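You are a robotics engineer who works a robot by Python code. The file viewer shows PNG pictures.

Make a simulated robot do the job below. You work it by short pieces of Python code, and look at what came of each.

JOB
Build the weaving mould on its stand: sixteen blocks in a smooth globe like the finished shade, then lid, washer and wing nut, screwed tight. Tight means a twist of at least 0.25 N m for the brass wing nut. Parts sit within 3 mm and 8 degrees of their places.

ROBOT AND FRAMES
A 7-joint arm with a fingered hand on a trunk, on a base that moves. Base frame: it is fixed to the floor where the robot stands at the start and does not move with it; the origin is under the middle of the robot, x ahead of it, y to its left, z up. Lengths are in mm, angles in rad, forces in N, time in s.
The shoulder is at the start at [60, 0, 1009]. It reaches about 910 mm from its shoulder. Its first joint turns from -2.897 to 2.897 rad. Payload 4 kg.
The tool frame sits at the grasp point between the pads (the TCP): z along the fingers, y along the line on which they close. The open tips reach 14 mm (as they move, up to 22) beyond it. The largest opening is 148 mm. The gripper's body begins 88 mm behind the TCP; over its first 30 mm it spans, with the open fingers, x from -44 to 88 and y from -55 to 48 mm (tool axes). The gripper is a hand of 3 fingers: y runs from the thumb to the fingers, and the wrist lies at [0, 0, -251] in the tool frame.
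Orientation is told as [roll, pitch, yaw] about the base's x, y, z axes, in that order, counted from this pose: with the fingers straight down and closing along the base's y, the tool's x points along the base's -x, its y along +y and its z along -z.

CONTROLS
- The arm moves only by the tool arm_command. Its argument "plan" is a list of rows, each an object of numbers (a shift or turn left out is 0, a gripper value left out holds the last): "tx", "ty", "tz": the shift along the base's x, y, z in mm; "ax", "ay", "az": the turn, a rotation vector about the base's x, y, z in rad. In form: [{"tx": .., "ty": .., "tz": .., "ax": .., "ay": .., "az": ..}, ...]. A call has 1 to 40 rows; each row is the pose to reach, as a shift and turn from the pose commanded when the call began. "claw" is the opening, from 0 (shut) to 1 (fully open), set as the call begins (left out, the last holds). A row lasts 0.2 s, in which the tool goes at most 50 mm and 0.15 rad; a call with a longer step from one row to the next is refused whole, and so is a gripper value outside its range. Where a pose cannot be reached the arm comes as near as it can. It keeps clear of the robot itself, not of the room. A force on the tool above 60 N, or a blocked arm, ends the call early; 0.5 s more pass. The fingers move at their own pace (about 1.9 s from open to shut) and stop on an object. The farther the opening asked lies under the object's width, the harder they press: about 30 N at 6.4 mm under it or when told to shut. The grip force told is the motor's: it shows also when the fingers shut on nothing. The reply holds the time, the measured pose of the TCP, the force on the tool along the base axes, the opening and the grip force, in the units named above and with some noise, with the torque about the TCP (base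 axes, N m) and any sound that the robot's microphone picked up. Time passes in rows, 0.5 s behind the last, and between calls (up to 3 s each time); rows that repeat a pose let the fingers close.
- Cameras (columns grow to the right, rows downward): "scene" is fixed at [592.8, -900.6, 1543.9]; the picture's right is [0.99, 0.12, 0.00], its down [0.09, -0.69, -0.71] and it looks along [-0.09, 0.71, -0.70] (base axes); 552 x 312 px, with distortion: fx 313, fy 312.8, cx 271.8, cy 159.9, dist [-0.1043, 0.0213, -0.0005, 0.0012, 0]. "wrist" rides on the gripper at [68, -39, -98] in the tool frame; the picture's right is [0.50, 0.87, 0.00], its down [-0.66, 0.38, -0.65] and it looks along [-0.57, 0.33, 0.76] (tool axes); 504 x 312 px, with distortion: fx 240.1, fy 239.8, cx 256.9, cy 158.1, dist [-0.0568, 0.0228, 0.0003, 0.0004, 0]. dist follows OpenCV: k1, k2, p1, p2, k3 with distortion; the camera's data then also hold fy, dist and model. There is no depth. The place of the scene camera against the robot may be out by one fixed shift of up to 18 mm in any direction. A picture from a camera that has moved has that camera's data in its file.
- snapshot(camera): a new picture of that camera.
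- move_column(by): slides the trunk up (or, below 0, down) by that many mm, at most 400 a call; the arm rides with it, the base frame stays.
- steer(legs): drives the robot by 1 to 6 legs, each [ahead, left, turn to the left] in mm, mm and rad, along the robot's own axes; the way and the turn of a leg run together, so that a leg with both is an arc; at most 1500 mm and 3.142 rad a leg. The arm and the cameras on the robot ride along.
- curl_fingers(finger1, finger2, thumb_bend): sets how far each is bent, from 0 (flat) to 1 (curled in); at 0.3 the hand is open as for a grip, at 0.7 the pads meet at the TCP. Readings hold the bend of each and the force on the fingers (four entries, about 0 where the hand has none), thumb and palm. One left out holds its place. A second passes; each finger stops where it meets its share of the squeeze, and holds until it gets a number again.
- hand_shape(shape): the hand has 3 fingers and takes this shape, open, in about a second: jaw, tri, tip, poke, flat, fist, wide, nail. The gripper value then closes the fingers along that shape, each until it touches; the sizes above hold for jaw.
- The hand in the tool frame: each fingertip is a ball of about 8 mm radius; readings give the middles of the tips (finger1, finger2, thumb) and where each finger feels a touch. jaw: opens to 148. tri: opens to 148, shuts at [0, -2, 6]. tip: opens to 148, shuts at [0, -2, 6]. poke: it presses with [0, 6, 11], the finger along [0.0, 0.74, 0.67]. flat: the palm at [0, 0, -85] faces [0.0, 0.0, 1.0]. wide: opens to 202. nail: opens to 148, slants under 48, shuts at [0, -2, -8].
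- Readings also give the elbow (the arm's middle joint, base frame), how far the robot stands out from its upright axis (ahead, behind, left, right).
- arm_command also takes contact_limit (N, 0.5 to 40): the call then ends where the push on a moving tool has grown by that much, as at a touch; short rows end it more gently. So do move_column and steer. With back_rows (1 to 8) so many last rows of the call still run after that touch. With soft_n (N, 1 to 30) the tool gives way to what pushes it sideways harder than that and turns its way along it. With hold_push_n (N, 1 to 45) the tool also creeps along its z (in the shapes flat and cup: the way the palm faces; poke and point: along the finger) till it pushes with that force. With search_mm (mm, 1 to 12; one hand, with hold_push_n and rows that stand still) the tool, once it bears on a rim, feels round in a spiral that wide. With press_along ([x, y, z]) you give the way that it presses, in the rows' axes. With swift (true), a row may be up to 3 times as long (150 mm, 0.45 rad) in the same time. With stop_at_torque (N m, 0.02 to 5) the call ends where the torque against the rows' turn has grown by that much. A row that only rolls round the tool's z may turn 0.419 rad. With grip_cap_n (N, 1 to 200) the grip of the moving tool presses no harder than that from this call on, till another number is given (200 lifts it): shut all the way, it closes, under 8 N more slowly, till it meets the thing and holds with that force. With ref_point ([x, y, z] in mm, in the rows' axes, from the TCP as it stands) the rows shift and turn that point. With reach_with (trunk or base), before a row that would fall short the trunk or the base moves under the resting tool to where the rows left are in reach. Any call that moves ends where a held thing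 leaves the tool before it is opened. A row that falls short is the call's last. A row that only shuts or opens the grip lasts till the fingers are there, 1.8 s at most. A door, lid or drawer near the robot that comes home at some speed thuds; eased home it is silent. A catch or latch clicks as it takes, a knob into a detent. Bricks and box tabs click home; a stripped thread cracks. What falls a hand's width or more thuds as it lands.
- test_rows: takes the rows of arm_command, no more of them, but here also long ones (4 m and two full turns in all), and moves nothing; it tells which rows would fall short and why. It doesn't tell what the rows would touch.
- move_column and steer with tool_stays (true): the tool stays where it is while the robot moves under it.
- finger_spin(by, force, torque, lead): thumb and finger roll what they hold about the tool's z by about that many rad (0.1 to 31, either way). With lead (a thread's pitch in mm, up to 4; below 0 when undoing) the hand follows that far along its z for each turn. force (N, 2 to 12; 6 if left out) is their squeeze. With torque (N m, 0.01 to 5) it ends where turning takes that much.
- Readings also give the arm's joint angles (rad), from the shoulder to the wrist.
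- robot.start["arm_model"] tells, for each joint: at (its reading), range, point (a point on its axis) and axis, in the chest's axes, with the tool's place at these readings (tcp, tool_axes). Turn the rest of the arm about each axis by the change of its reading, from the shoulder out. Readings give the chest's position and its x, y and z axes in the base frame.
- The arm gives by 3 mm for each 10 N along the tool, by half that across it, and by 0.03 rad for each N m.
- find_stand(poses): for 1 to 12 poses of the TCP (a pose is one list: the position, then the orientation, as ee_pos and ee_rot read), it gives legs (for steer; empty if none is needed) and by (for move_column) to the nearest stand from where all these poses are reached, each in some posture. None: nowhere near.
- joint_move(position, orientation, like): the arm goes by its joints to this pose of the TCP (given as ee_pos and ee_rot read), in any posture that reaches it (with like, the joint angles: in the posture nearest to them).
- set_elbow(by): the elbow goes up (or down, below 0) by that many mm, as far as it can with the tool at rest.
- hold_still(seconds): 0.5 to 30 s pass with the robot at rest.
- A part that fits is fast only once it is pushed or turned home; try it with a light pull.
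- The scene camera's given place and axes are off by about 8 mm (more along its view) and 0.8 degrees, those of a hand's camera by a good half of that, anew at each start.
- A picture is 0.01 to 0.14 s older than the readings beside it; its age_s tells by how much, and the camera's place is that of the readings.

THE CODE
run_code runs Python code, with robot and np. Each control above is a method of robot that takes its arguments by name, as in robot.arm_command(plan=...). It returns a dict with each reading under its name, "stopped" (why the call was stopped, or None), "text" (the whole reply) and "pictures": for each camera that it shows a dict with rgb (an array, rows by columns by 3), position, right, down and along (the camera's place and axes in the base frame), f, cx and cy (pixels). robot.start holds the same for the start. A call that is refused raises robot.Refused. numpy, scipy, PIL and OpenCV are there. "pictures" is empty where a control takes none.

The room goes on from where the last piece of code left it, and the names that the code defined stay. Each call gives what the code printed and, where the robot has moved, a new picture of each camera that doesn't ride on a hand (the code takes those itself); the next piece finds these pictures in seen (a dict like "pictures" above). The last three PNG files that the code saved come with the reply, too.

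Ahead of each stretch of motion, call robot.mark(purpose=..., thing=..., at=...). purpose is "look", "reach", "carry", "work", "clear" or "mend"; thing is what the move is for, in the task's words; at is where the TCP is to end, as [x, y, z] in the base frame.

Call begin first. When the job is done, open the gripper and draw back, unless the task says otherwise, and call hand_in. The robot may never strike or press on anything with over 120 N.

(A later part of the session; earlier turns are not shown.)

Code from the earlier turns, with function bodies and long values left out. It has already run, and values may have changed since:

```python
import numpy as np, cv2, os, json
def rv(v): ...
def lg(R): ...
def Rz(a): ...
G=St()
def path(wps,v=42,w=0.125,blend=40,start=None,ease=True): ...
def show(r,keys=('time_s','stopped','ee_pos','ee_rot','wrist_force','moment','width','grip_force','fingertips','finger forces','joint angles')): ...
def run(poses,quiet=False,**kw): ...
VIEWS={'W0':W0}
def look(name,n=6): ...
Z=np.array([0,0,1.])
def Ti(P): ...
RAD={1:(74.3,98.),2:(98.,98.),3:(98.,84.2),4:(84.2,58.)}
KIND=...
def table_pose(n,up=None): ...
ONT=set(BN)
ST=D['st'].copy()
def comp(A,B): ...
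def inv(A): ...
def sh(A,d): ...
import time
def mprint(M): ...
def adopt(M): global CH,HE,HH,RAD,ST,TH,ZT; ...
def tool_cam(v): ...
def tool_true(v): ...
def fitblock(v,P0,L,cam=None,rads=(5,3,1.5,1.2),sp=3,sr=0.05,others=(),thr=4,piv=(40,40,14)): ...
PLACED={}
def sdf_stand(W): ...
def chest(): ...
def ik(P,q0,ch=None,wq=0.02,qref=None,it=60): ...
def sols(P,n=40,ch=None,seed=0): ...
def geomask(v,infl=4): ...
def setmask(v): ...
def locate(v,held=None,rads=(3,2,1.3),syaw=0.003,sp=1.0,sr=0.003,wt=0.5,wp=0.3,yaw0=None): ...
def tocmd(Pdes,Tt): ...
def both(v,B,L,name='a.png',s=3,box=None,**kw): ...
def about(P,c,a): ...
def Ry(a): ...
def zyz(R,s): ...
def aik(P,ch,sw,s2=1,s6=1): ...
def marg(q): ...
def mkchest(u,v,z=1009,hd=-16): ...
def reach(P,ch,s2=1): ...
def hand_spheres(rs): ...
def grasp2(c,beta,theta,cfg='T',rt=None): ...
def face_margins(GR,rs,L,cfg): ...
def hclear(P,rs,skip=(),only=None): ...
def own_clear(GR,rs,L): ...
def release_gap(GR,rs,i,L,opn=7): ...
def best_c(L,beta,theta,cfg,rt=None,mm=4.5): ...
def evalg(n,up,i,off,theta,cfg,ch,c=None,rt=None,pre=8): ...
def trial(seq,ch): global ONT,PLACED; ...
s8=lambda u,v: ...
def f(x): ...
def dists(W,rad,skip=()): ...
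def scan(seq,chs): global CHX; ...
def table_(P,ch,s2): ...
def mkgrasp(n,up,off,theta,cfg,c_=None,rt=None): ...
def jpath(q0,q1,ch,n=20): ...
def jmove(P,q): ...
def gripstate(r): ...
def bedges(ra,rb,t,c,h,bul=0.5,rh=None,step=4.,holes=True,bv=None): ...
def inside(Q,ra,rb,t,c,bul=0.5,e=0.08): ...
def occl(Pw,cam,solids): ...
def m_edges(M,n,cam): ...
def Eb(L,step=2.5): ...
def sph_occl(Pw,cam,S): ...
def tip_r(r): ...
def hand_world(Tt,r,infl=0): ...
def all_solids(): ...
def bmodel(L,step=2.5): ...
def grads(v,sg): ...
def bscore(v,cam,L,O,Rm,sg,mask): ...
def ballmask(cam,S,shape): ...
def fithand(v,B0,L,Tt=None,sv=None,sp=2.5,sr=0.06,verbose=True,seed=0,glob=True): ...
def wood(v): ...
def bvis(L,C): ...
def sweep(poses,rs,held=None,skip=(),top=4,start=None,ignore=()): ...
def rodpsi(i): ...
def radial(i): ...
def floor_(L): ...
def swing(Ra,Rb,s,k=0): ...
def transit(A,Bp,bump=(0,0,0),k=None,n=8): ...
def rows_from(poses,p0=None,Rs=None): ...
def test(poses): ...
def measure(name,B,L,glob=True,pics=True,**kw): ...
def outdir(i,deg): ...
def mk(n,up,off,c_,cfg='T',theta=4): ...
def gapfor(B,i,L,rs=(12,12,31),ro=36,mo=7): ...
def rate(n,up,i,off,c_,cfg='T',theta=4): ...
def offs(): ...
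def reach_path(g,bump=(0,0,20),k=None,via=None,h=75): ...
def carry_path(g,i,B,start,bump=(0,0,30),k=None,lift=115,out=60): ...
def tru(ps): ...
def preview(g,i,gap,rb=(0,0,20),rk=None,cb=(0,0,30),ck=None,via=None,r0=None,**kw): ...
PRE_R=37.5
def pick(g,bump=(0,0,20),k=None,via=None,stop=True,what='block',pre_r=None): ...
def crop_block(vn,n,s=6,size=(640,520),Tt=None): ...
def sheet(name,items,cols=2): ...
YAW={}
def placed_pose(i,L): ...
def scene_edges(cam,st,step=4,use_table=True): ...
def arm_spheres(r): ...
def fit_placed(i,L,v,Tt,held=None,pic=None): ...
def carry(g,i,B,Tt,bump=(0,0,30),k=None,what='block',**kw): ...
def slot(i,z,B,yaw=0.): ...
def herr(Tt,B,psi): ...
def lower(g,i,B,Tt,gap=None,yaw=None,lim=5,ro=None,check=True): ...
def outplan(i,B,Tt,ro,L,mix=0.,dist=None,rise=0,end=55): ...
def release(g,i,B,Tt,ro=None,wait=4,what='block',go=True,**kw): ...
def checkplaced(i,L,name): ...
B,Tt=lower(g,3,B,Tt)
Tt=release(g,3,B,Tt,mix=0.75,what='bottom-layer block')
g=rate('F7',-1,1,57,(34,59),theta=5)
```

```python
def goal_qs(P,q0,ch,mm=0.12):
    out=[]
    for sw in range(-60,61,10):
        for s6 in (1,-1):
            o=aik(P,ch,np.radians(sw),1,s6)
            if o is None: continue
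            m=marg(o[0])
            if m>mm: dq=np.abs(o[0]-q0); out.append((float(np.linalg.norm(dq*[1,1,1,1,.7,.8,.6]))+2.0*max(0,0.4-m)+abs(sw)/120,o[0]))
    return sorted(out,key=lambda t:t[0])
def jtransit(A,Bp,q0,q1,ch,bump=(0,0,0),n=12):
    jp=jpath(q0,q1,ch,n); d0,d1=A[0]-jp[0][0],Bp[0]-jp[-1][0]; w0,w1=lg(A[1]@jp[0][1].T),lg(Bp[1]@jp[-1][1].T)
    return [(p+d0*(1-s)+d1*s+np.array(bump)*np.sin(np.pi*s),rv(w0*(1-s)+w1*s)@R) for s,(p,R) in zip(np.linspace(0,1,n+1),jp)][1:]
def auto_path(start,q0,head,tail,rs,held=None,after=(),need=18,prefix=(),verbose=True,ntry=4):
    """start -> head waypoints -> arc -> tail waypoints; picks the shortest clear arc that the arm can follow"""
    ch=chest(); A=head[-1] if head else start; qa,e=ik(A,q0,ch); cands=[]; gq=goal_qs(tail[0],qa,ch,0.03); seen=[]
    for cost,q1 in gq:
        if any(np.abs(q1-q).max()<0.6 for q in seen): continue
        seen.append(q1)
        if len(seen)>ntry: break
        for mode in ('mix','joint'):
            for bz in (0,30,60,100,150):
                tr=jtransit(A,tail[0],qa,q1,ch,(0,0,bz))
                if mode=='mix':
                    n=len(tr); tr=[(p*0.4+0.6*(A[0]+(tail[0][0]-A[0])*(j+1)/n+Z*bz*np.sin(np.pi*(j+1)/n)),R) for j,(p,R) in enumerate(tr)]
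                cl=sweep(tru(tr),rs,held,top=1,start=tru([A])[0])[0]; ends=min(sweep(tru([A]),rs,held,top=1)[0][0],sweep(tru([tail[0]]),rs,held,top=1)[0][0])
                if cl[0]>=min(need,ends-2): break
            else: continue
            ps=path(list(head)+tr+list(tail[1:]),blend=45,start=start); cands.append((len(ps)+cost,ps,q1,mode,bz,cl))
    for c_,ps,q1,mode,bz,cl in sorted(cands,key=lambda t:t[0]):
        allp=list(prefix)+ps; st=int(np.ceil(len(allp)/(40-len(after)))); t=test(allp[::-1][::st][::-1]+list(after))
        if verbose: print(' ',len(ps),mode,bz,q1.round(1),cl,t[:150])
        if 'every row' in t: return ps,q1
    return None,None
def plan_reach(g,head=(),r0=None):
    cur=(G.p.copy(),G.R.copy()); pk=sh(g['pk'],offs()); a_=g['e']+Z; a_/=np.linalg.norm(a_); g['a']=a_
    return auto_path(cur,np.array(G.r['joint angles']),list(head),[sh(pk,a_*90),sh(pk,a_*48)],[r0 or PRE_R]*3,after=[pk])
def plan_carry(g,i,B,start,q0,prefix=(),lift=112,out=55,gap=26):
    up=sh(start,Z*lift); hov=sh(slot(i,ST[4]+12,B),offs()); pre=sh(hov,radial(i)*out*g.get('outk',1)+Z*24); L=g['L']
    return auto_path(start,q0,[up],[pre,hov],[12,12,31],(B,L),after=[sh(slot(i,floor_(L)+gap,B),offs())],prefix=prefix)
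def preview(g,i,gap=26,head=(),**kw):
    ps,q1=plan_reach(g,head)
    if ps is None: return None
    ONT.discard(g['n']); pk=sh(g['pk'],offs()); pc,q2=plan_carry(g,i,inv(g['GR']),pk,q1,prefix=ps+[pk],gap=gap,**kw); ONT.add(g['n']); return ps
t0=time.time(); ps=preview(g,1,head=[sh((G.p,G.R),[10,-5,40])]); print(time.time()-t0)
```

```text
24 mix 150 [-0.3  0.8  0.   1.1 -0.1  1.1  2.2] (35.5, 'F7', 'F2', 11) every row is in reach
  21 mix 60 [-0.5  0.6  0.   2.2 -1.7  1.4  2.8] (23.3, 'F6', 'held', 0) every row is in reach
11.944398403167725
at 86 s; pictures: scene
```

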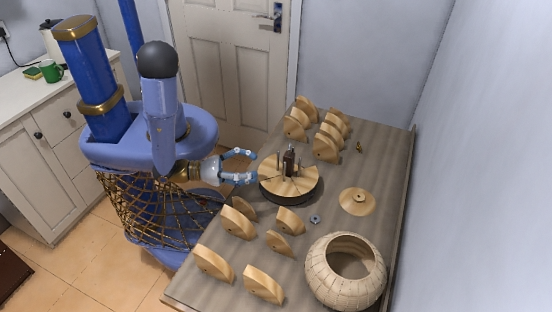

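```python
def pick(g,ps,stop=True,what='block',pre_r=None):
    pre_r=pre_r or PRE_R; pk=sh(g['pk'],offs()); a_=g['a']; n=g['n']
    robot.mark(purpose='reach',thing=what,at=g['pk'][0].tolist()); claw=(2*pre_r-16)/148
    fin=lambda pk:[sh(pk,a_*d_) for d_ in (36,22,10,3,0)]
    if stop:
        r=run(ps,quiet=True,claw=claw)
        if r['stopped']: show(r); return None
        v=look('p'+n,4); setmask(v); Tt,yw,info,pw=locate(v,wt=1,rads=(4,2.5,1.3)); print('pre',info,'cmd-true',(G.p-Tt[0]).round(1)); pk=tocmd(g['pk'],Tt); G.off=G.p-Tt[0]
        r=run(fin(pk),quiet=True)
    else: r=run(ps+fin(pk),quiet=True,claw=claw)
    if r['stopped']: show(r); return None
    r=run([pk]*8,claw=0.0,grip_cap_n=20); print(r.get('touch'))
    ONT.discard(n); B,Tt=measure('g'+n,inv(g['GR']),g['L'],wt=1)
    e_=comp(inv(table_pose(n,g['up'])),comp(Tt,B)); print('vs table',e_[0],np.degrees(lg(e_[1]))); return B,Tt
def carry(g,i,B,Tt,what='block',**kw):
    G.off=G.p-Tt[0]; cur=(G.p.copy(),G.R.copy()); L=g['L']; ps,q1=plan_carry(g,i,B,cur,np.array(G.r['joint angles']),**kw)
    if ps is None: print('NOT MOVED'); return B,Tt
    cl=sweep(tru(ps)[1:],[12,12,31],(B,L),top=3); print(cl)
    if cl[0][0]<3: print('NOT MOVED'); return B,Tt
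    robot.mark(purpose='carry',thing=what,at=slot(i,floor_(L)+26,B)[0].tolist())
    r=run(ps); B,Tt=measure('h'+g['n'],B,L); print('hole',herr(Tt,B,rodpsi(i)))
    for j in ((i+1)%4,(i-1)%4):
        if (j,L) in PLACED: fit_placed(j,L,VIEWS['h'+g['n']],Tt,(B,L))
    return B,Tt
B,Tt=pick(g,ps,what='bottom-layer block')
```

```text
pre {'n': 575, 'nst': 15, 'med': 0.21, 'd': array([ 0.14, -0.21, -1.18]), 'mrad': array([ 0.3,  2.1, -0.1]), 'yaw': -0.03, 'sd': array([0.11, 0.05, 0.11, 0.16])} cmd-true [-0.1 -1.  -1. ]
time_s=96.7; stopped=None; ee_pos=[732.7, 120.5, 823.0]; ee_rot=[-0.088, 0.214, 2.865]; wrist_force=[0.0, -0.1, 0.2]; moment=[0.01, -0.04, 0.0]; width=31.0; grip_force=19.9; fingertips=[[6.7, 9.5, 1.5], [-7.8, 9.7, 1.7], [0.1, -27.5, 5.9]]; finger forces=[12.9, 14.1, 0.0, 0.1, 26.2, 0.1]; joint angles=[0.007, 1.011, 0.672, 1.14, -0.749, 0.984, 2.557]
[[7.0, 4.7, 5.3], [-6.4, 4.2, 5.7], [0.8, -24.4, 5.6]]
hand {'sc': [387, 387, 387], 'd': array([-0.2,  2.4,  2.2]), 'rot': array([ 1.7, -0.6, -1. ])} {'n': [156, 32], 'med': [0.09, 0.08], 'soff': array([-0.04,  0.03]), 'd': array([ 0.,  0., -0.]), 'sdhole': array([0.07, 0.21, 0.06]), 'sdrot': array([0.1 , 0.09, 0.21]), 'tilt': 3.5, 'tp': array([ 0.1, -0.2,  0. ])}
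locate {'n': 218, 'nst': 0, 'med': 0.15, 'd': array([-0.66, -0.37, -0.48]), 'mrad': array([-1.8,  1.7, -1.7]), 'yaw': 0.0, 'sd': array([0.11, 0.08, 0.13, 0.17])} cmd-true [-0.2 -1.   0.3]
vs table [-0.7   2.01  0.32] [ 1.57 -0.36 -0.72]
at 97 s; pictures: scene, a.png, b.png
```

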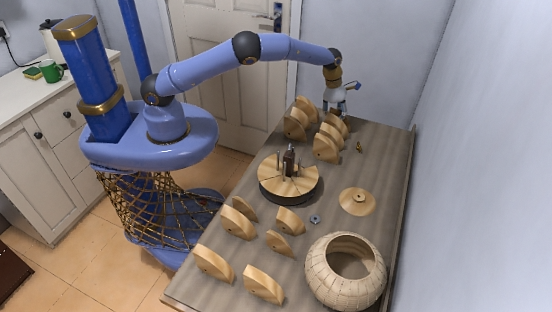

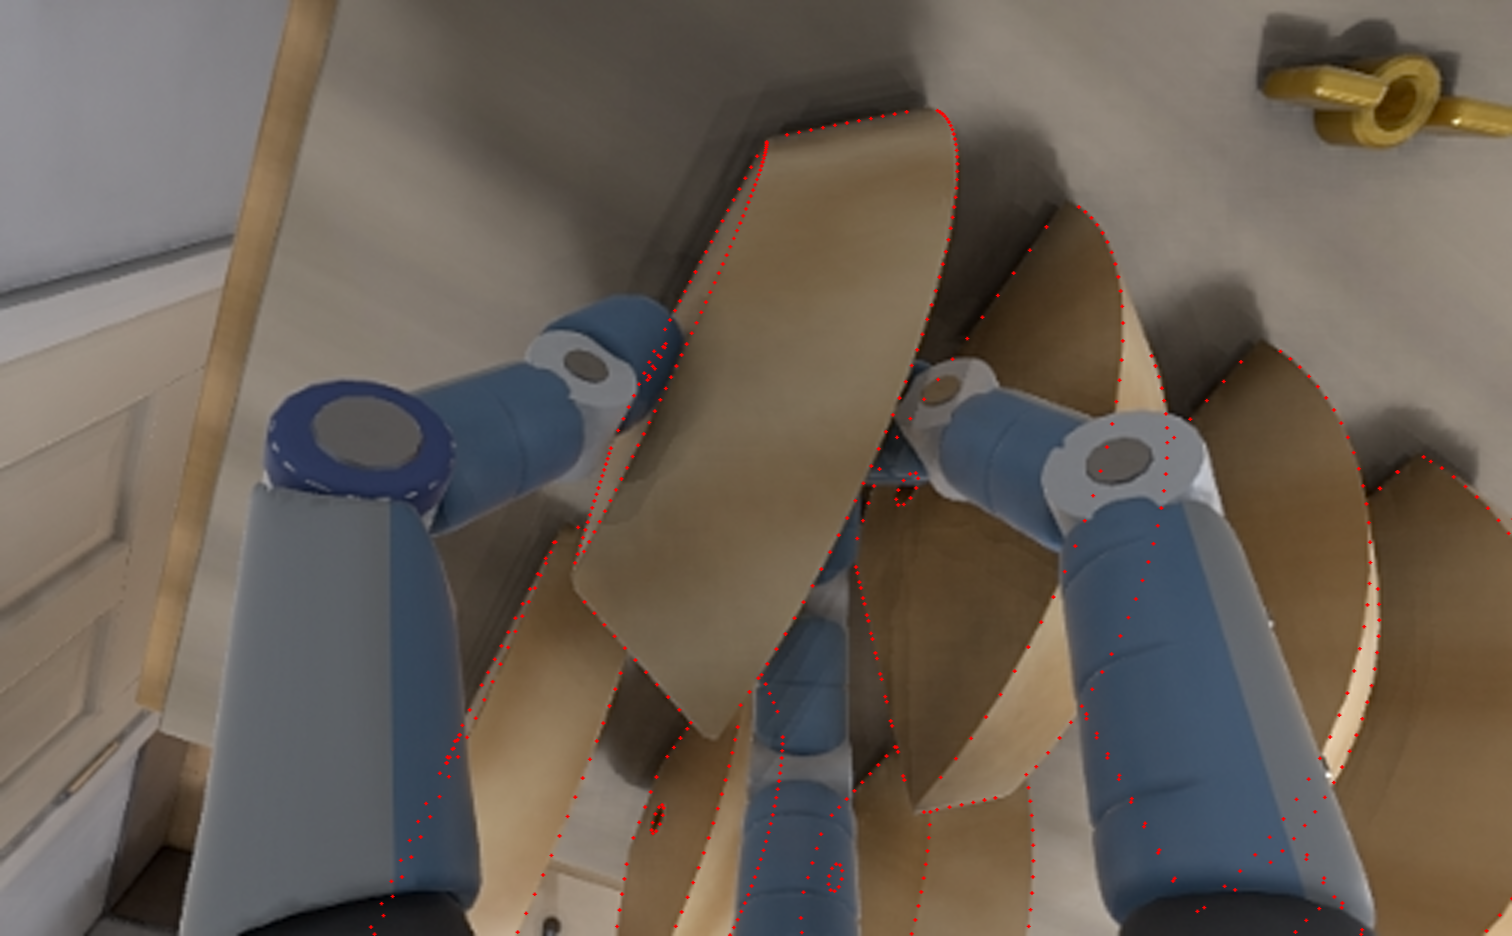

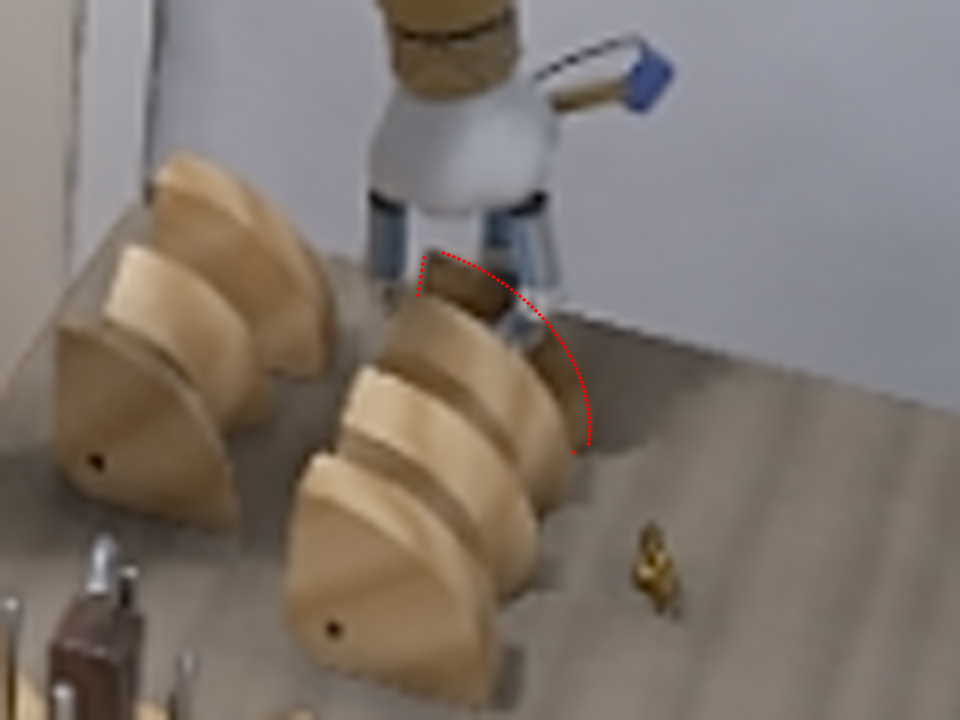

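```python
B,Tt=carry(g,1,B,Tt,what='bottom-layer block')
```

```text
21 mix 60 [-0.   0.7  0.6  2.3 -1.9  1.8  2.7] (25.8, 'F6', 'held', 0) every row is in reach
[(11.3, 'post', 'held', 19), (11.5, 'stud', 'held', 19), (17.0, 'rod', 'held', 19)]
time_s=101.4; stopped=None; ee_pos=[564.5, -138.1, 935.1]; ee_rot=[1.509, -0.02, -2.409]; wrist_force=[0.8, -0.1, -1.2]; moment=[0.03, 0.01, 0.0]; width=30.4; grip_force=19.7; fingertips=[[6.1, 10.9, 1.0], [-6.2, 10.2, 0.7], [-0.2, -27.8, 6.2]]; finger forces=[13.8, 13.8, 0.0, 0.1, 21.1, 0.0]; joint angles=[-0.197, 0.627, 0.237, 2.37, -1.916, 1.587, 2.929]
hand {'sc': [453, 453, 453], 'd': array([ 0.2, -0. ,  1.5]), 'rot': array([-1. ,  1. , -0.7])} {'n': [151, 78], 'med': [0.09, 0.08], 'soff': array([ 0.01, -0.08]), 'd': array([ 0.,  0., -0.]), 'sdhole': array([0.07, 0.2 , 0.05]), 'sdrot': array([0.09, 0.08, 0.2 ]), 'tilt': 4.2, 'tp': array([1.1, 1.9, 0.7])}
locate {'n': 282, 'nst': 93, 'med': 0.21, 'd': array([-0.06, -0.94, -0.29]), 'mrad': array([-0.6,  0.5, -0.1]), 'yaw': -0.05, 'sd': array([0.17, 0.34, 0.29, 0.11])} cmd-true [ 0.3 -1.1 -0.5]
hole (array([ -0.96,   0.23, 912.19]), array([-1.02,  1.21, -0.77]))
placed rod2 L1: yaw -0.1+-0.3 dz 0.1 dxy [0.3 0.5] n [67, 59] good 104
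placed rod0 L1: yaw 0.3+-0.3 dz 0.2 dxy [-0.1  0.2] n [83, 34] good 98
at 101 s; pictures: scene, a.png, b.png
```

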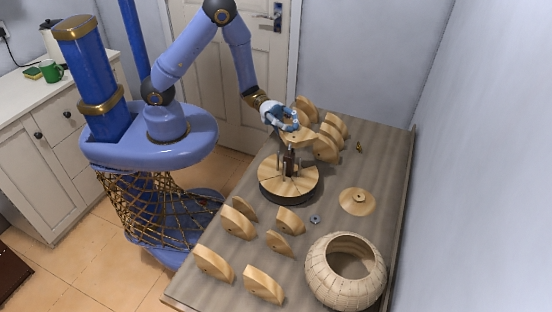

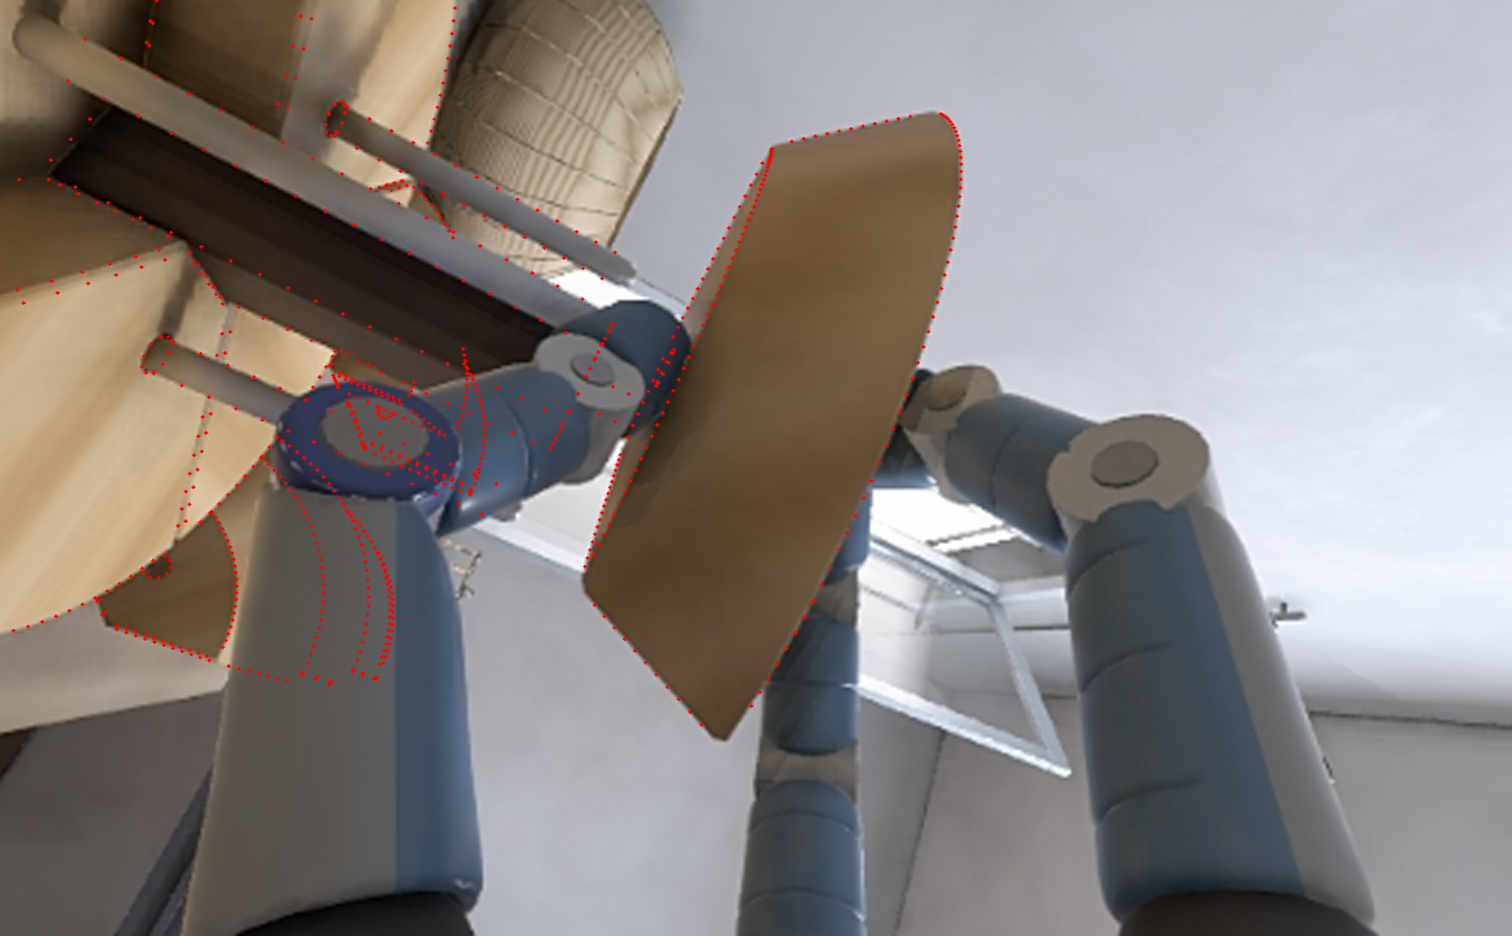

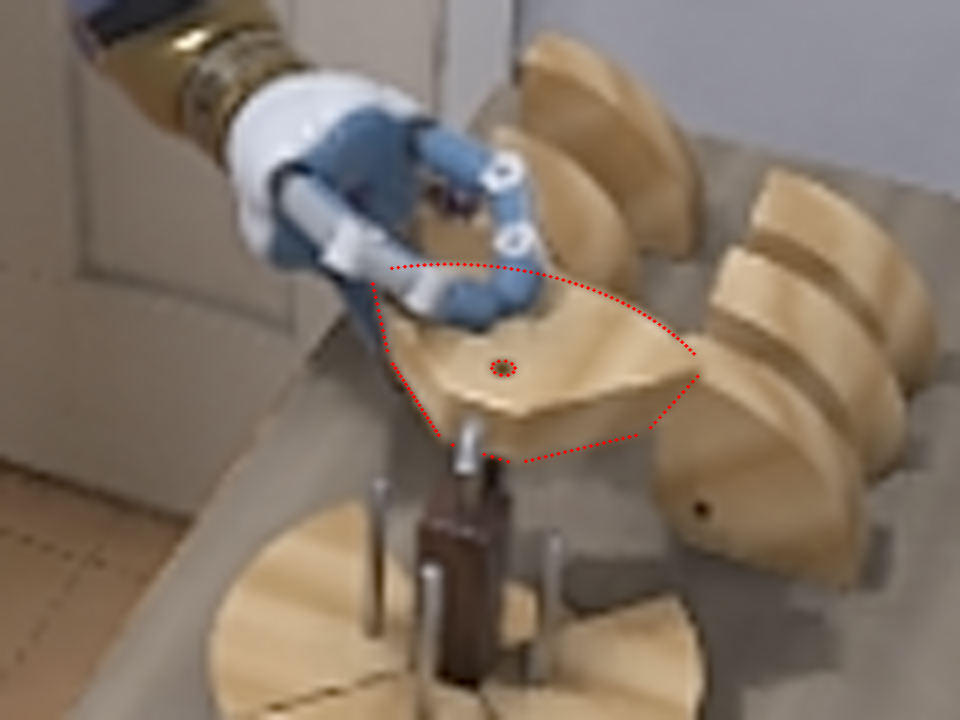

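```python
B,Tt=lower(g,1,B,Tt,check=True)
for mx in (0,0.5,1):
    print('mix',mx)
    release(g,1,B,Tt,go=False,mix=mx)
```

```text
gap 30.0 ('plate', 'Th') yaw 0.1 every row is in reach
time_s=105.8; stopped=None; ee_pos=[566.6, -138.4, 840.4]; ee_rot=[1.497, 0.005, -2.398]; wrist_force=[0.3, -0.5, -1.2]; moment=[-0.02, 0.01, 0.0]; width=30.4; grip_force=19.5; fingertips=[[6.1, 10.9, 1.0], [-6.2, 10.2, 0.7], [-0.2, -27.8, 6.2]]; finger forces=[14.3, 14.1, 0.0, 0.0, 21.0, 0.1]; joint angles=[0.098, 1.028, 0.515, 2.283, -2.126, 1.923, 3.007]
hand {'sc': None, 'd': array([0., 0., 0.]), 'rot': array([-0. ,  0.1, -0.1])} {'n': [155, 53], 'med': [0.12, 0.1], 'soff': array([-0.02, -0.06]), 'd': array([-0., -0.,  0.]), 'sdhole': array([0.07, 0.24, 0.06]), 'sdrot': array([0.11, 0.1 , 0.23]), 'tilt': 4.2, 'tp': array([1.5, 0.8, 1.1])}
locate {'n': 87, 'nst': 9, 'med': 0.27, 'd': array([-0.59, -0.43,  0.4 ]), 'mrad': array([-2. ,  0.3,  0.4]), 'yaw': -0.0, 'sd': array([0.46, 0.79, 0.21, 0.17])} cmd-true [ 0.5 -1.9 -1.2]
hole (array([  0.04,   0.74, 818.67]), array([-0.15,  0.14, -0.18])) gap 30.9
mix 0
[(-25.7, 'N5', 'cam', 7), (4.1, 'plate', 'Th', 0), (9.4, 'foot', 'Th', 0)] [(-25.7, 'N5', 'cam', 1)] every row is in reach
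NOT MOVED
mix 0.5
[(-16.0, 'N5', 'cam', 6), (4.0, 'plate', 'Th', 0), (9.4, 'foot', 'Th', 0)] [(-15.5, 'N5', 'cam', 0)] would fall short: row 11, 12 (row 11: joint 6, 7 at its end (1 is at the shoulder); short by 13.0 mm and 0.0 rad; another posture of the arm reaches the last pose; with reach_with the robot looks for a place from which the rows are in reach)
NOT MOVED
mix 1
[(-4.5, 'N5', 'cam', 6), (4.0, 'plate', 'Th', 0), (9.4, 'foot', 'Th', 0)] [(-0.9, 'N5', 'cam', 0)] would fall short: row 10, 11, 12, 13, 14 (row 10: joint 6, 7 at its end (1 is at the shoulder); short by 10.0 mm and 0.0 rad; another posture of the arm reaches the last pose; with reach_with the robot looks for a place from which the rows are in reach)
NOT MOVED
at 106 s; pictures: scene, a.png, b.png
```

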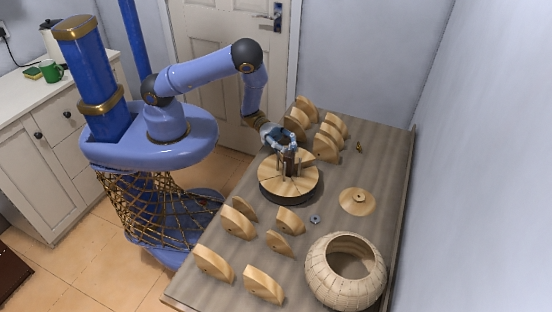

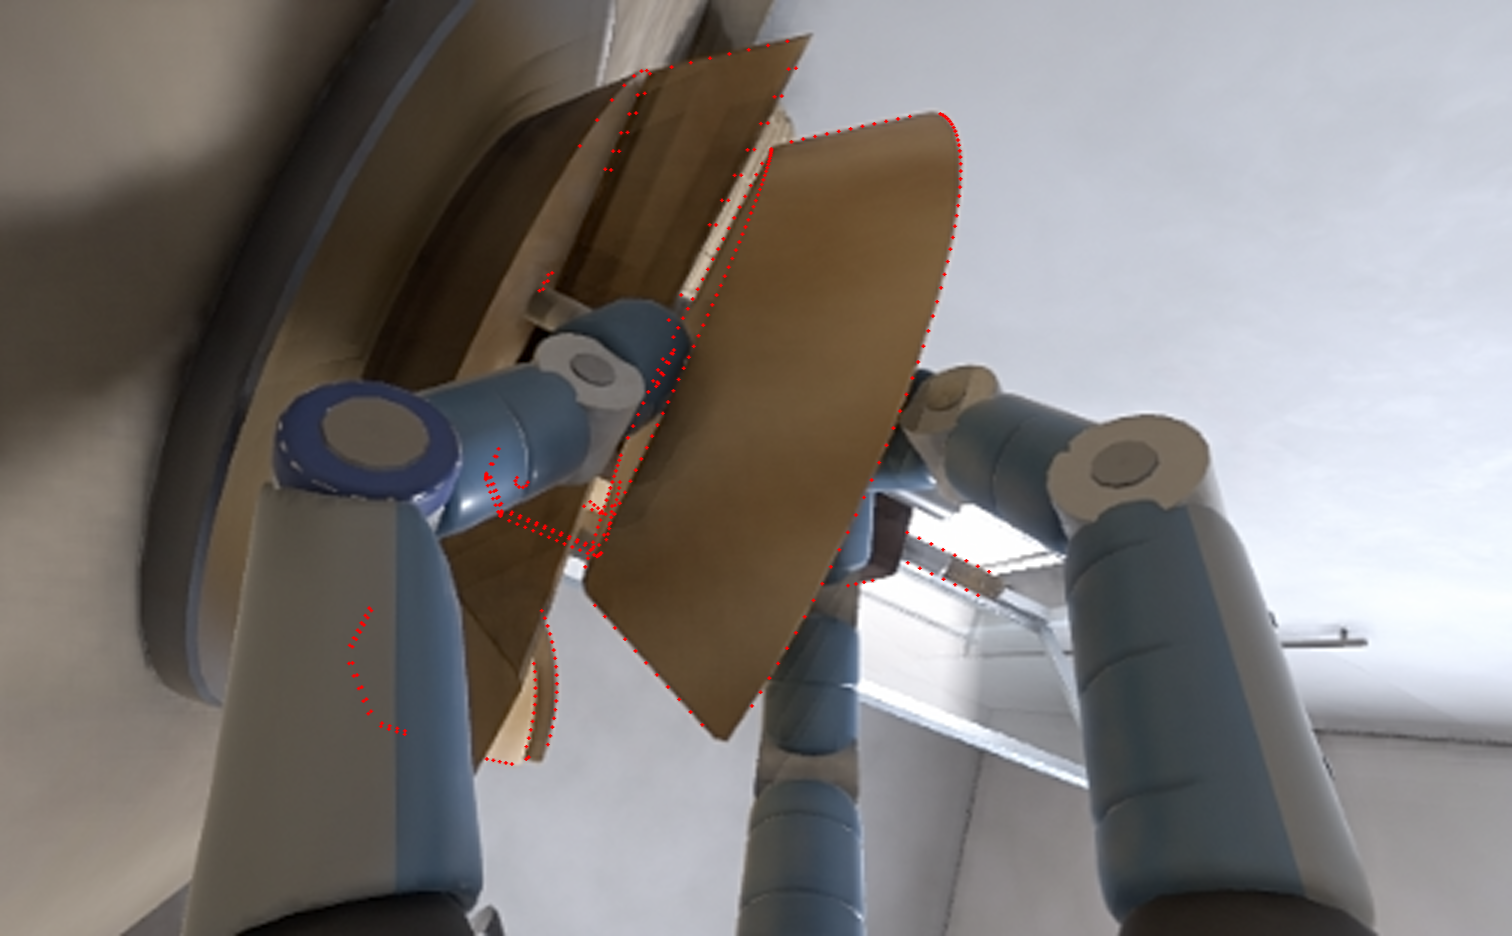

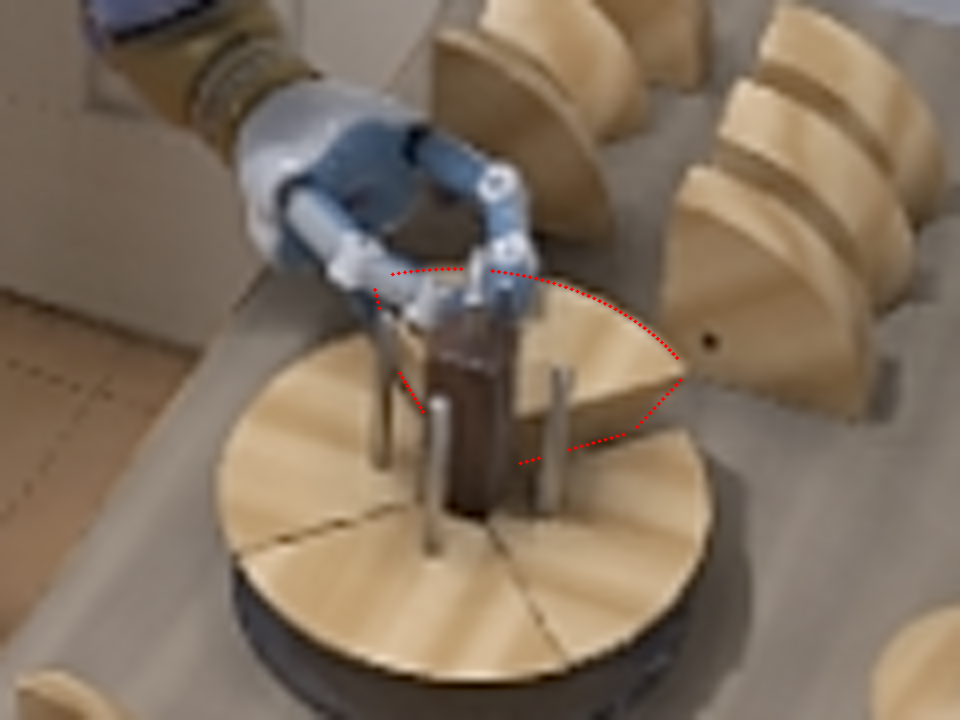

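```python
import types
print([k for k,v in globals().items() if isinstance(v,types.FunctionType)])
print(ONT,PLACED,YAW,KIND,g)
for n in ONT: print(n, np.round(table_pose(n)[0],1), np.round(Ti(table_pose(n)[0]),1))
```

```text
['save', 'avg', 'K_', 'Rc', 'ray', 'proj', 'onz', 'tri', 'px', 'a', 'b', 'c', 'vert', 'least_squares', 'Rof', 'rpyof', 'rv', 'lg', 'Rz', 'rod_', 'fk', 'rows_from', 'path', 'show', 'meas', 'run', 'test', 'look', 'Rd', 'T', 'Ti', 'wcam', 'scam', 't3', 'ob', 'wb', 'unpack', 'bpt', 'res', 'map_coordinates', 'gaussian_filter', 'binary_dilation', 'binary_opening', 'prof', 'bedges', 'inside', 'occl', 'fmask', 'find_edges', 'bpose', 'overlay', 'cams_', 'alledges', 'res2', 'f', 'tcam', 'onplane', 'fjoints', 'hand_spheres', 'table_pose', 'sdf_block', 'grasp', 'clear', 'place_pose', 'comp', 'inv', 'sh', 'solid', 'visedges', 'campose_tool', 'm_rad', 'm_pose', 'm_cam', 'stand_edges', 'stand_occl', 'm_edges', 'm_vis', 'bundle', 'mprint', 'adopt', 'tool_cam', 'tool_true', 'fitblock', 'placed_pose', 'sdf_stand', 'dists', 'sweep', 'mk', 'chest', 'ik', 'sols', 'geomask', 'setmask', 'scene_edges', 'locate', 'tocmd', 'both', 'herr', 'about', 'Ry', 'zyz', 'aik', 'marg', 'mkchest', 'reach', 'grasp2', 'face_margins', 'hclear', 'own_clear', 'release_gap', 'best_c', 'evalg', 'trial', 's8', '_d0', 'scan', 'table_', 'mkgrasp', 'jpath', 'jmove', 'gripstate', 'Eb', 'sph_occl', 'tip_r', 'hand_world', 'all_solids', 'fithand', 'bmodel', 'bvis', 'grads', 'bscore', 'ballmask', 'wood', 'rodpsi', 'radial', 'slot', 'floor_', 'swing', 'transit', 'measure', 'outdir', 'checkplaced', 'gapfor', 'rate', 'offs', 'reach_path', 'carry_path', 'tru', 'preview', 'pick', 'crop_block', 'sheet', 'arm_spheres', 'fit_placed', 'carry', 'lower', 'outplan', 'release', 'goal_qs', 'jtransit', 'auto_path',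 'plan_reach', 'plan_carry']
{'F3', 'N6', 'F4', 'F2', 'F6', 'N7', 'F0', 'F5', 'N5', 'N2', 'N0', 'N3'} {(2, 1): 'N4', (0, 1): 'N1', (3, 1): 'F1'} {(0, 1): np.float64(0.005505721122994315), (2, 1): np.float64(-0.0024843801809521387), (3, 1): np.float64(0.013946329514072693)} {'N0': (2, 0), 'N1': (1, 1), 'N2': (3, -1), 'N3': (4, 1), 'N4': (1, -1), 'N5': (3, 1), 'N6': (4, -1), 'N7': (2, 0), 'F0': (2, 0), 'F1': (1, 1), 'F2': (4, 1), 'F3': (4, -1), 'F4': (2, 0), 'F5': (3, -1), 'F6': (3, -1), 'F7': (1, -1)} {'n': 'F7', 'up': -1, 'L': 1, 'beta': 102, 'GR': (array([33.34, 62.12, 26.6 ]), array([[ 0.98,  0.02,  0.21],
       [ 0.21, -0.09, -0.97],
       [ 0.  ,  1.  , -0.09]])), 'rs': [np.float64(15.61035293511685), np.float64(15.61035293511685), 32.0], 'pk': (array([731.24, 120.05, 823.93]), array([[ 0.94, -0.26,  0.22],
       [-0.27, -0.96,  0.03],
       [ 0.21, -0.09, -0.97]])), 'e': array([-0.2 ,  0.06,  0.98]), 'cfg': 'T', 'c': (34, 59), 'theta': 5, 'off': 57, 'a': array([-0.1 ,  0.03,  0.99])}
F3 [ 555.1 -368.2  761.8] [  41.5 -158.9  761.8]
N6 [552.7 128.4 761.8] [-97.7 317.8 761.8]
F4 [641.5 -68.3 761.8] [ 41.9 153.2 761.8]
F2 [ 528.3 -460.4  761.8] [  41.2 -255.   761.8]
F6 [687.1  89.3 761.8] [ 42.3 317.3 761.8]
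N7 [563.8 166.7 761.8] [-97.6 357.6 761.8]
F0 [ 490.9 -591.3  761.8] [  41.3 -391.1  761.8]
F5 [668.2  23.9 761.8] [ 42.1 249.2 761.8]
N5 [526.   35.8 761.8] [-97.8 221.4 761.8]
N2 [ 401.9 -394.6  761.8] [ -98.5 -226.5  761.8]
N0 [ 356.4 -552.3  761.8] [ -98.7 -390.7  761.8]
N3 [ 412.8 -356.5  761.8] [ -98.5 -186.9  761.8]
at 106 s; pictures: none, as the robot has not moved
```

```python
print(robot.start['arm_model'] if 0 else [j['range'] for j in robot.start['arm_model']['joints']] if 'joints' in robot.start['arm_model'] else robot.start['arm_model'])
def outposes(i,B,Tt,ro,L,az=0.,dyaw=0.,rise=0.,roll=0.,pitch=0.,end=55,endout=14,marg_=11):
    """thumb goes straight out at azimuth az (deg from bisector); the hand may swing about the thumb"""
    Pb=comp(Tt,B); tips=np.array(G.r['fingertips'])@Tt[1].T+Tt[0]; low=tips[tips[:,2]<Pb[0][2]+14]; c0=low.mean(0)
    a_=rodpsi(i)+np.radians(az); d=np.array([np.cos(a_),np.sin(a_),0])
    for dist in np.arange(5,140,2.):
        q=(low+d*dist-Pb[0])@Pb[1]
        if np.all(np.hypot(q[:,0],q[:,1])>max(RAD[L])+marg_): break
    s=np.array([2,6,12,19,27,36,46,57,68,80,92,104.]); s=np.r_[s[s<dist-3],dist]; out=[]
    zt=Tt[1][:,2]; side=np.cross(Z,zt); side/=np.linalg.norm(side)
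    def P(x,f,z):
        Rr=Rz(np.radians(dyaw)*f)@rv(side*np.radians(pitch)*f)@rv(zt*np.radians(roll)*f); return (c0+d*x+Z*z+Rr@(Tt[0]-c0),Rr@Tt[1])
    out=[P(x,x/dist,rise*x/dist) for x in s]
    out+=[P(dist+endout*.5,1,rise+10),P(dist+endout*.85,1,rise+30),P(dist+endout,1,rise+end)]
    return out,dist
res_=[]
for az in (-10,0,10,20,30,40):
    for dyaw in (0,10,20,30):
        for rise in (0,8):
            o,dist=outposes(1,B,Tt,PRE_R,1,az,dyaw,rise)
            cl=sweep(o,[PRE_R]*3,top=3,start=Tt); PLACED[(1,1)]='F7'; c2=sweep(o[-4:],[PRE_R]*3,top=1); del PLACED[(1,1)]
            if cl[0][0]>0: print(az,dyaw,rise,dist,cl,c2,test([tocmd(P,Tt) for P in o])[:90])
```

```text
{'at': [-0.20054, -0.42691, -0.98646, 2.01935, -0.35936, 1.38073, -2.24188], 'range': [[-2.86234, 2.86234], [-1.46608, 2.05949], [-2.56563, 2.56563], [0.03491, 2.56563], [-2.86234, 2.86234], [-2.00713, 2.00713], [-3.00197, 3.00197]], 'point': [[60.0, 0.0, -161.7], [60.1, 0.0, 0.2], [19.1, -8.3, 92.1], [-52.5, -54.0, 314.9], [24.2, -131.2, 328.9], [193.3, -265.5, 287.4], [193.3, -265.5, 217.4]], 'axis': [[-0.0001, 0.0, -1.0], [-0.1991, 0.98, 0.0], [-0.4058, -0.0825, 0.9102], [0.6342, 0.6918, 0.3454], [0.769, -0.6107, -0.1889], [0.6219, 0.7831, 0.0001], [0.0001, 0.0001, -1.0]], 'slides': [False, False, False, False, False, False, False], 'tcp': [193.3, -265.5, 36.7], 'tool_axes': [[-1.0, 0.0, -0.0001], [0.0, 1.0, 0.0001], [0.0001, 0.0001, -1.0]]}
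-10 30 0 49.0 [(4.0, 'plate', 'Th', 0), (4.3, 'N5', 'cam', 9), (4.3, 'disc', 'wrist', 6)] [(4.3, 'N5', 'cam', 3)] every row is in reach
-10 30 8 49.0 [(4.1, 'plate', 'Th', 0), (4.3, 'N5', 'cam', 9), (7.8, 'disc', 'wrist', 6)] [(4.3, 'N5', 'cam', 3)] every row is in reach
0 30 8 47.0 [(0.9, 'disc', 'wrist', 6), (4.1, 'plate', 'Th', 0), (9.4, 'foot', 'Th', 0)] [(0.9, 'disc', 'wrist', 0)] would fall short: row 10 (row 10: joint 4 at its end (1 is at the shoulder); short by 9.0 
10 20 0 45.0 [(0.4, 'N5', 'cam', 9), (4.0, 'plate', 'Th', 0), (9.3, 'foot', 'Th', 0)] [(0.4, 'N5', 'cam', 3)] every row is in reach
10 20 8 45.0 [(0.4, 'N5', 'cam', 9), (4.1, 'plate', 'Th', 0), (9.4, 'foot', 'Th', 0)] [(0.4, 'N5', 'cam', 3)] every row is in reach
20 20 0 45.0 [(4.0, 'plate', 'Th', 0), (6.1, 'N5', 'cam', 5), (9.3, 'foot', 'Th', 0)] [(10.2, 'disc', 'wrist', 0)] every row is in reach
20 20 8 45.0 [(4.2, 'plate', 'Th', 0), (6.1, 'N5', 'cam', 5), (9.4, 'foot', 'Th', 0)] [(6.1, 'P1L1', 'Th', 0)] every row is in reach
30 20 0 47.0 [(3.5, 'disc', 'wrist', 6), (4.0, 'plate', 'Th', 0), (8.0, 'N5', 'cam', 4)] [(3.5, 'disc', 'wrist', 0)] every row is in reach
30 20 8 47.0 [(4.1, 'plate', 'Th', 0), (7.0, 'disc', 'wrist', 6), (8.0, 'N5', 'cam', 4)] [(7.0, 'disc', 'wrist', 0)] every row is in reach
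40 20 8 49.0 [(0.1, 'disc', 'wrist', 6), (4.1, 'plate', 'Th', 0), (9.4, 'foot', 'Th', 0)] [(0.1, 'disc', 'wrist', 0)] would fall short: row 7, 9, 10 (row 7: joint 6, 7 at its end (1 is at the shoulder); short
at 106 s; pictures: scene
```

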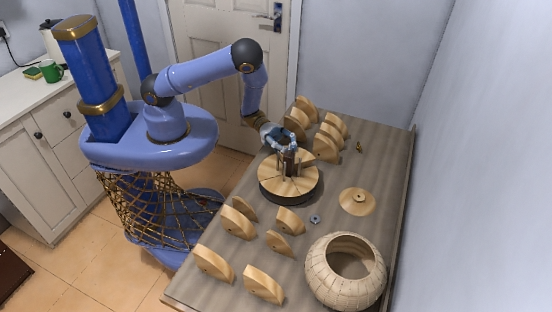

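```python
res_=[]
for az in (12,20,26):
    for dyaw in (18,23,28):
        for rise in (8,14):
          for roll in (-12,0,12):
            for pitch in (0,6):
              o,dist=outposes(1,B,Tt,PRE_R,1,az,dyaw,rise,roll,pitch)
              cl=sweep(o,[PRE_R]*3,top=3,start=Tt,ignore=('plate','foot')); PLACED[(1,1)]='F7'; c2=sweep(o[-3:],[PRE_R]*3,top=1); del PLACED[(1,1)]
              res_.append((min(cl[0][0],c2[0][0]+3),az,dyaw,rise,roll,pitch,cl,c2,o))
res_.sort(key=lambda t:-t[0])
for r_ in res_[:12]: print(r_[:8],test([tocmd(P,Tt) for P in r_[8]])[:70])
```

```text
(11.8, 12, 28, 14, -12, 6, [(11.8, 'table', 'Th', 0), (13.4, 'N5', 'cam', 3), (14.0, 'P2L1', 'Th', 2)], [(15.2, 'P1L1', 'Th', 0)]) would fall short: row 9, 10 (row 9: joint 4 at its end (1 is at the sh
(11.8, 12, 28, 14, 0, 6, [(11.8, 'table', 'Th', 0), (12.1, 'N5', 'cam', 4), (14.1, 'post', 'F2', 0)], [(16.7, 'P1L1', 'Th', 0)]) would fall short: row 8, 9, 10 (row 8: joint 4, 7 at its end (1 is at 
(11.8, 20, 28, 14, -12, 6, [(11.8, 'table', 'Th', 0), (13.3, 'P2L1', 'Th', 4), (14.1, 'N5', 'cam', 3)], [(15.1, 'P1L1', 'Th', 0)]) would fall short: row 8, 9, 10 (row 8: joint 4 at its end (1 is at the
(11.8, 20, 28, 14, 0, 6, [(11.8, 'table', 'Th', 0), (12.9, 'N5', 'cam', 3), (14.1, 'post', 'F2', 0)], [(16.7, 'P1L1', 'Th', 0)]) would fall short: row 7, 8, 9, 10 (row 7: joint 4, 7 at its end (1 is 
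(11.8, 20, 28, 14, 12, 6, [(11.8, 'table', 'Th', 0), (12.2, 'N5', 'cam', 3), (14.0, 'post', 'F2', 0)], [(18.4, 'P1L1', 'Th', 0)]) would fall short: row 7, 8, 9, 10 (row 7: joint 4, 7 at its end (1 is 
(11.8, 26, 28, 14, -12, 6, [(11.8, 'table', 'Th', 0), (12.7, 'P2L1', 'Th', 3), (14.1, 'N5', 'cam', 3)], [(16.5, 'P1L1', 'Th', 0)]) would fall short: row 7, 8, 9, 10 (row 7: joint 4 at its end (1 is at 
(11.8, 26, 28, 14, 0, 6, [(11.8, 'table', 'Th', 0), (13.0, 'N5', 'cam', 3), (13.9, 'P2L1', 'Th', 1)], [(18.0, 'P1L1', 'Th', 0)]) would fall short: row 7, 8, 9, 10 (row 7: joint 4, 7 at its end (1 is 
(11.8, 26, 28, 14, 12, 6, [(11.8, 'table', 'Th', 0), (12.3, 'N5', 'cam', 3), (14.0, 'post', 'F2', 0)], [(19.8, 'P1L1', 'Th', 0)]) would fall short: row 7, 8, 9, 10 (row 7: joint 4, 7 at its end (1 is 
(11.7, 12, 28, 8, -12, 6, [(11.7, 'table', 'Th', 0), (13.4, 'N5', 'cam', 3), (14.2, 'P2L1', 'Th', 1)], [(12.5, 'P1L1', 'Th', 0)]) would fall short: row 9, 10 (row 9: joint 4 at its end (1 is at the sh
(11.7, 12, 28, 8, 0, 6, [(11.7, 'table', 'Th', 0), (12.1, 'N5', 'cam', 4), (14.1, 'post', 'F2', 0)], [(14.2, 'P1L1', 'Th', 0)]) would fall short: row 9, 10 (row 9: joint 4, 7 at its end (1 is at the
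(11.7, 20, 28, 8, -12, 6, [(11.7, 'table', 'Th', 0), (13.8, 'P2L1', 'Th', 1), (14.1, 'N5', 'cam', 3)], [(12.4, 'P1L1', 'Th', 0)]) would fall short: row 8, 9, 10 (row 8: joint 4 at its end (1 is at the
(11.7, 20, 28, 8, 0, 6, [(11.7, 'table', 'Th', 0), (12.9, 'N5', 'cam', 3), (14.1, 'post', 'F2', 0)], [(14.2, 'P1L1', 'Th', 0)]) would fall short: row 8, 9, 10 (row 8: joint 4, 7 at its end (1 is at
at 106 s; pictures: scene
```

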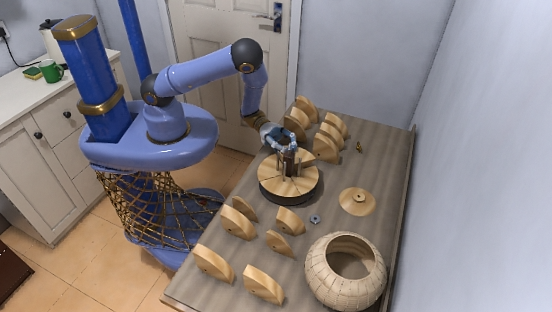

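```python
k=0
for r_ in res_[12:90]:
    t=test([tocmd(P,Tt) for P in r_[8]])
    if 'every row' in t: print(r_[:8]); k+=1
    if k>=8: break
```

```text
(10.9, 20, 23, 14, -12, 0, [(10.9, 'disc', 'wrist', 6), (11.0, 'N5', 'cam', 4), (11.7, 'table', 'Th', 0)], [(14.9, 'P1L1', 'Th', 0)])
(9.9, 12, 23, 8, -12, 0, [(9.9, 'N5', 'cam', 4), (11.6, 'table', 'Th', 0), (13.0, 'disc', 'wrist', 6)], [(12.2, 'P1L1', 'Th', 0)])
(9.9, 12, 23, 14, -12, 0, [(9.9, 'N5', 'cam', 4), (11.7, 'table', 'Th', 0), (14.3, 'post', 'F2', 0)], [(12.4, 'N5', 'cam', 2)])
(9.7, 12, 23, 8, -12, 6, [(9.7, 'N5', 'cam', 4), (11.7, 'table', 'Th', 0), (14.3, 'post', 'F2', 0)], [(12.6, 'P1L1', 'Th', 0)])
(9.7, 12, 23, 14, -12, 6, [(9.7, 'N5', 'cam', 4), (11.8, 'table', 'Th', 0), (14.3, 'post', 'F2', 0)], [(13.7, 'N5', 'cam', 2)])
(7.9, 20, 23, 8, -12, 0, [(7.9, 'disc', 'wrist', 6), (11.0, 'N5', 'cam', 4), (11.6, 'table', 'Th', 0)], [(12.2, 'P1L1', 'Th', 0)])
(7.7, 12, 23, 8, 0, 0, [(7.7, 'N5', 'cam', 4), (9.6, 'disc', 'wrist', 6), (11.6, 'table', 'Th', 0)], [(8.8, 'N5', 'cam', 2)])
(7.7, 12, 23, 14, 0, 0, [(7.7, 'N5', 'cam', 4), (11.7, 'table', 'Th', 0), (12.7, 'disc', 'wrist', 6)], [(8.8, 'N5', 'cam', 2)])
at 106 s; pictures: scene
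```

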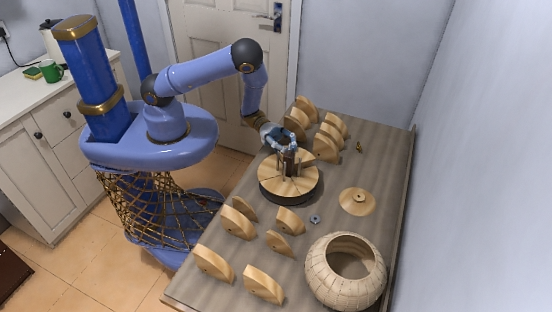

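```python
def release2(g,i,B,Tt,ro=None,wait=4,what='block',go=True,**kw):
    L=g['L']; ro=ro or PRE_R; P0=(G.p.copy(),G.R.copy()); o,dist=outposes(i,B,Tt,ro,L,**kw); ps=[P0]*wait+[tocmd(P,Tt) for P in o]
    cl=sweep(o,[ro]*3,top=3,start=Tt); PLACED[(i,L)]=g['n']; c2=sweep(o[-3:],[ro]*3,top=1); del PLACED[(i,L)]; t=test(ps); print(dist,cl,c2,t[:120])
    if not go or 'every row' not in t or cl[0][0]<0.3: print('NOT MOVED'); return None
    robot.mark(purpose='clear',thing=what,at=ps[-1][0].tolist())
    r=run(ps,claw=(2*ro-16)/148); print([l for l in r['text'].split('\n') if ':' not in l or 'sound' in l]); PLACED[(i,L)]=g['n']
    Tt=checkplaced(i,L,'r'+g['n']); fit_placed(i,L,VIEWS['r'+g['n']],Tt); G.off=G.p-Tt[0]; return Tt
Tt2=release2(g,1,B,Tt,az=13,dyaw=23,rise=9,roll=-12,what='bottom-layer block')
if Tt2 is not None: Tt=Tt2
```

```text
45.0 [(4.1, 'plate', 'Th', 0), (9.4, 'foot', 'Th', 0), (10.0, 'N5', 'cam', 4)] [(12.6, 'P1L1', 'Th', 0)] every row is in reach
time_s=110.0; stopped=None; ee_pos=[570.4, -76.4, 904.9]; ee_rot=[1.494, -0.205, -1.978]; wrist_force=[-0.9, 0.4, -0.1]; moment=[0.02, -0.02, 0.03]; width=58.9; grip_force=0.0; fingertips=[[32.3, 19.8, 6.0], [-32.2, 19.1, 5.9], [0.0, -37.5, 6.1]]; finger forces=[0.0, 0.1, 0.0, 0.0, 0.0, 0.0]; joint angles=[0.017, 0.744, 0.452, 2.541, -2.388, 1.768, 2.78]
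[]
placed rod1 L1: yaw 0.5+-0.2 dz -0.2 dxy [-0.  -0.4] n [37, 139] good 120
at 110 s; pictures: scene, a.png, b.png
```

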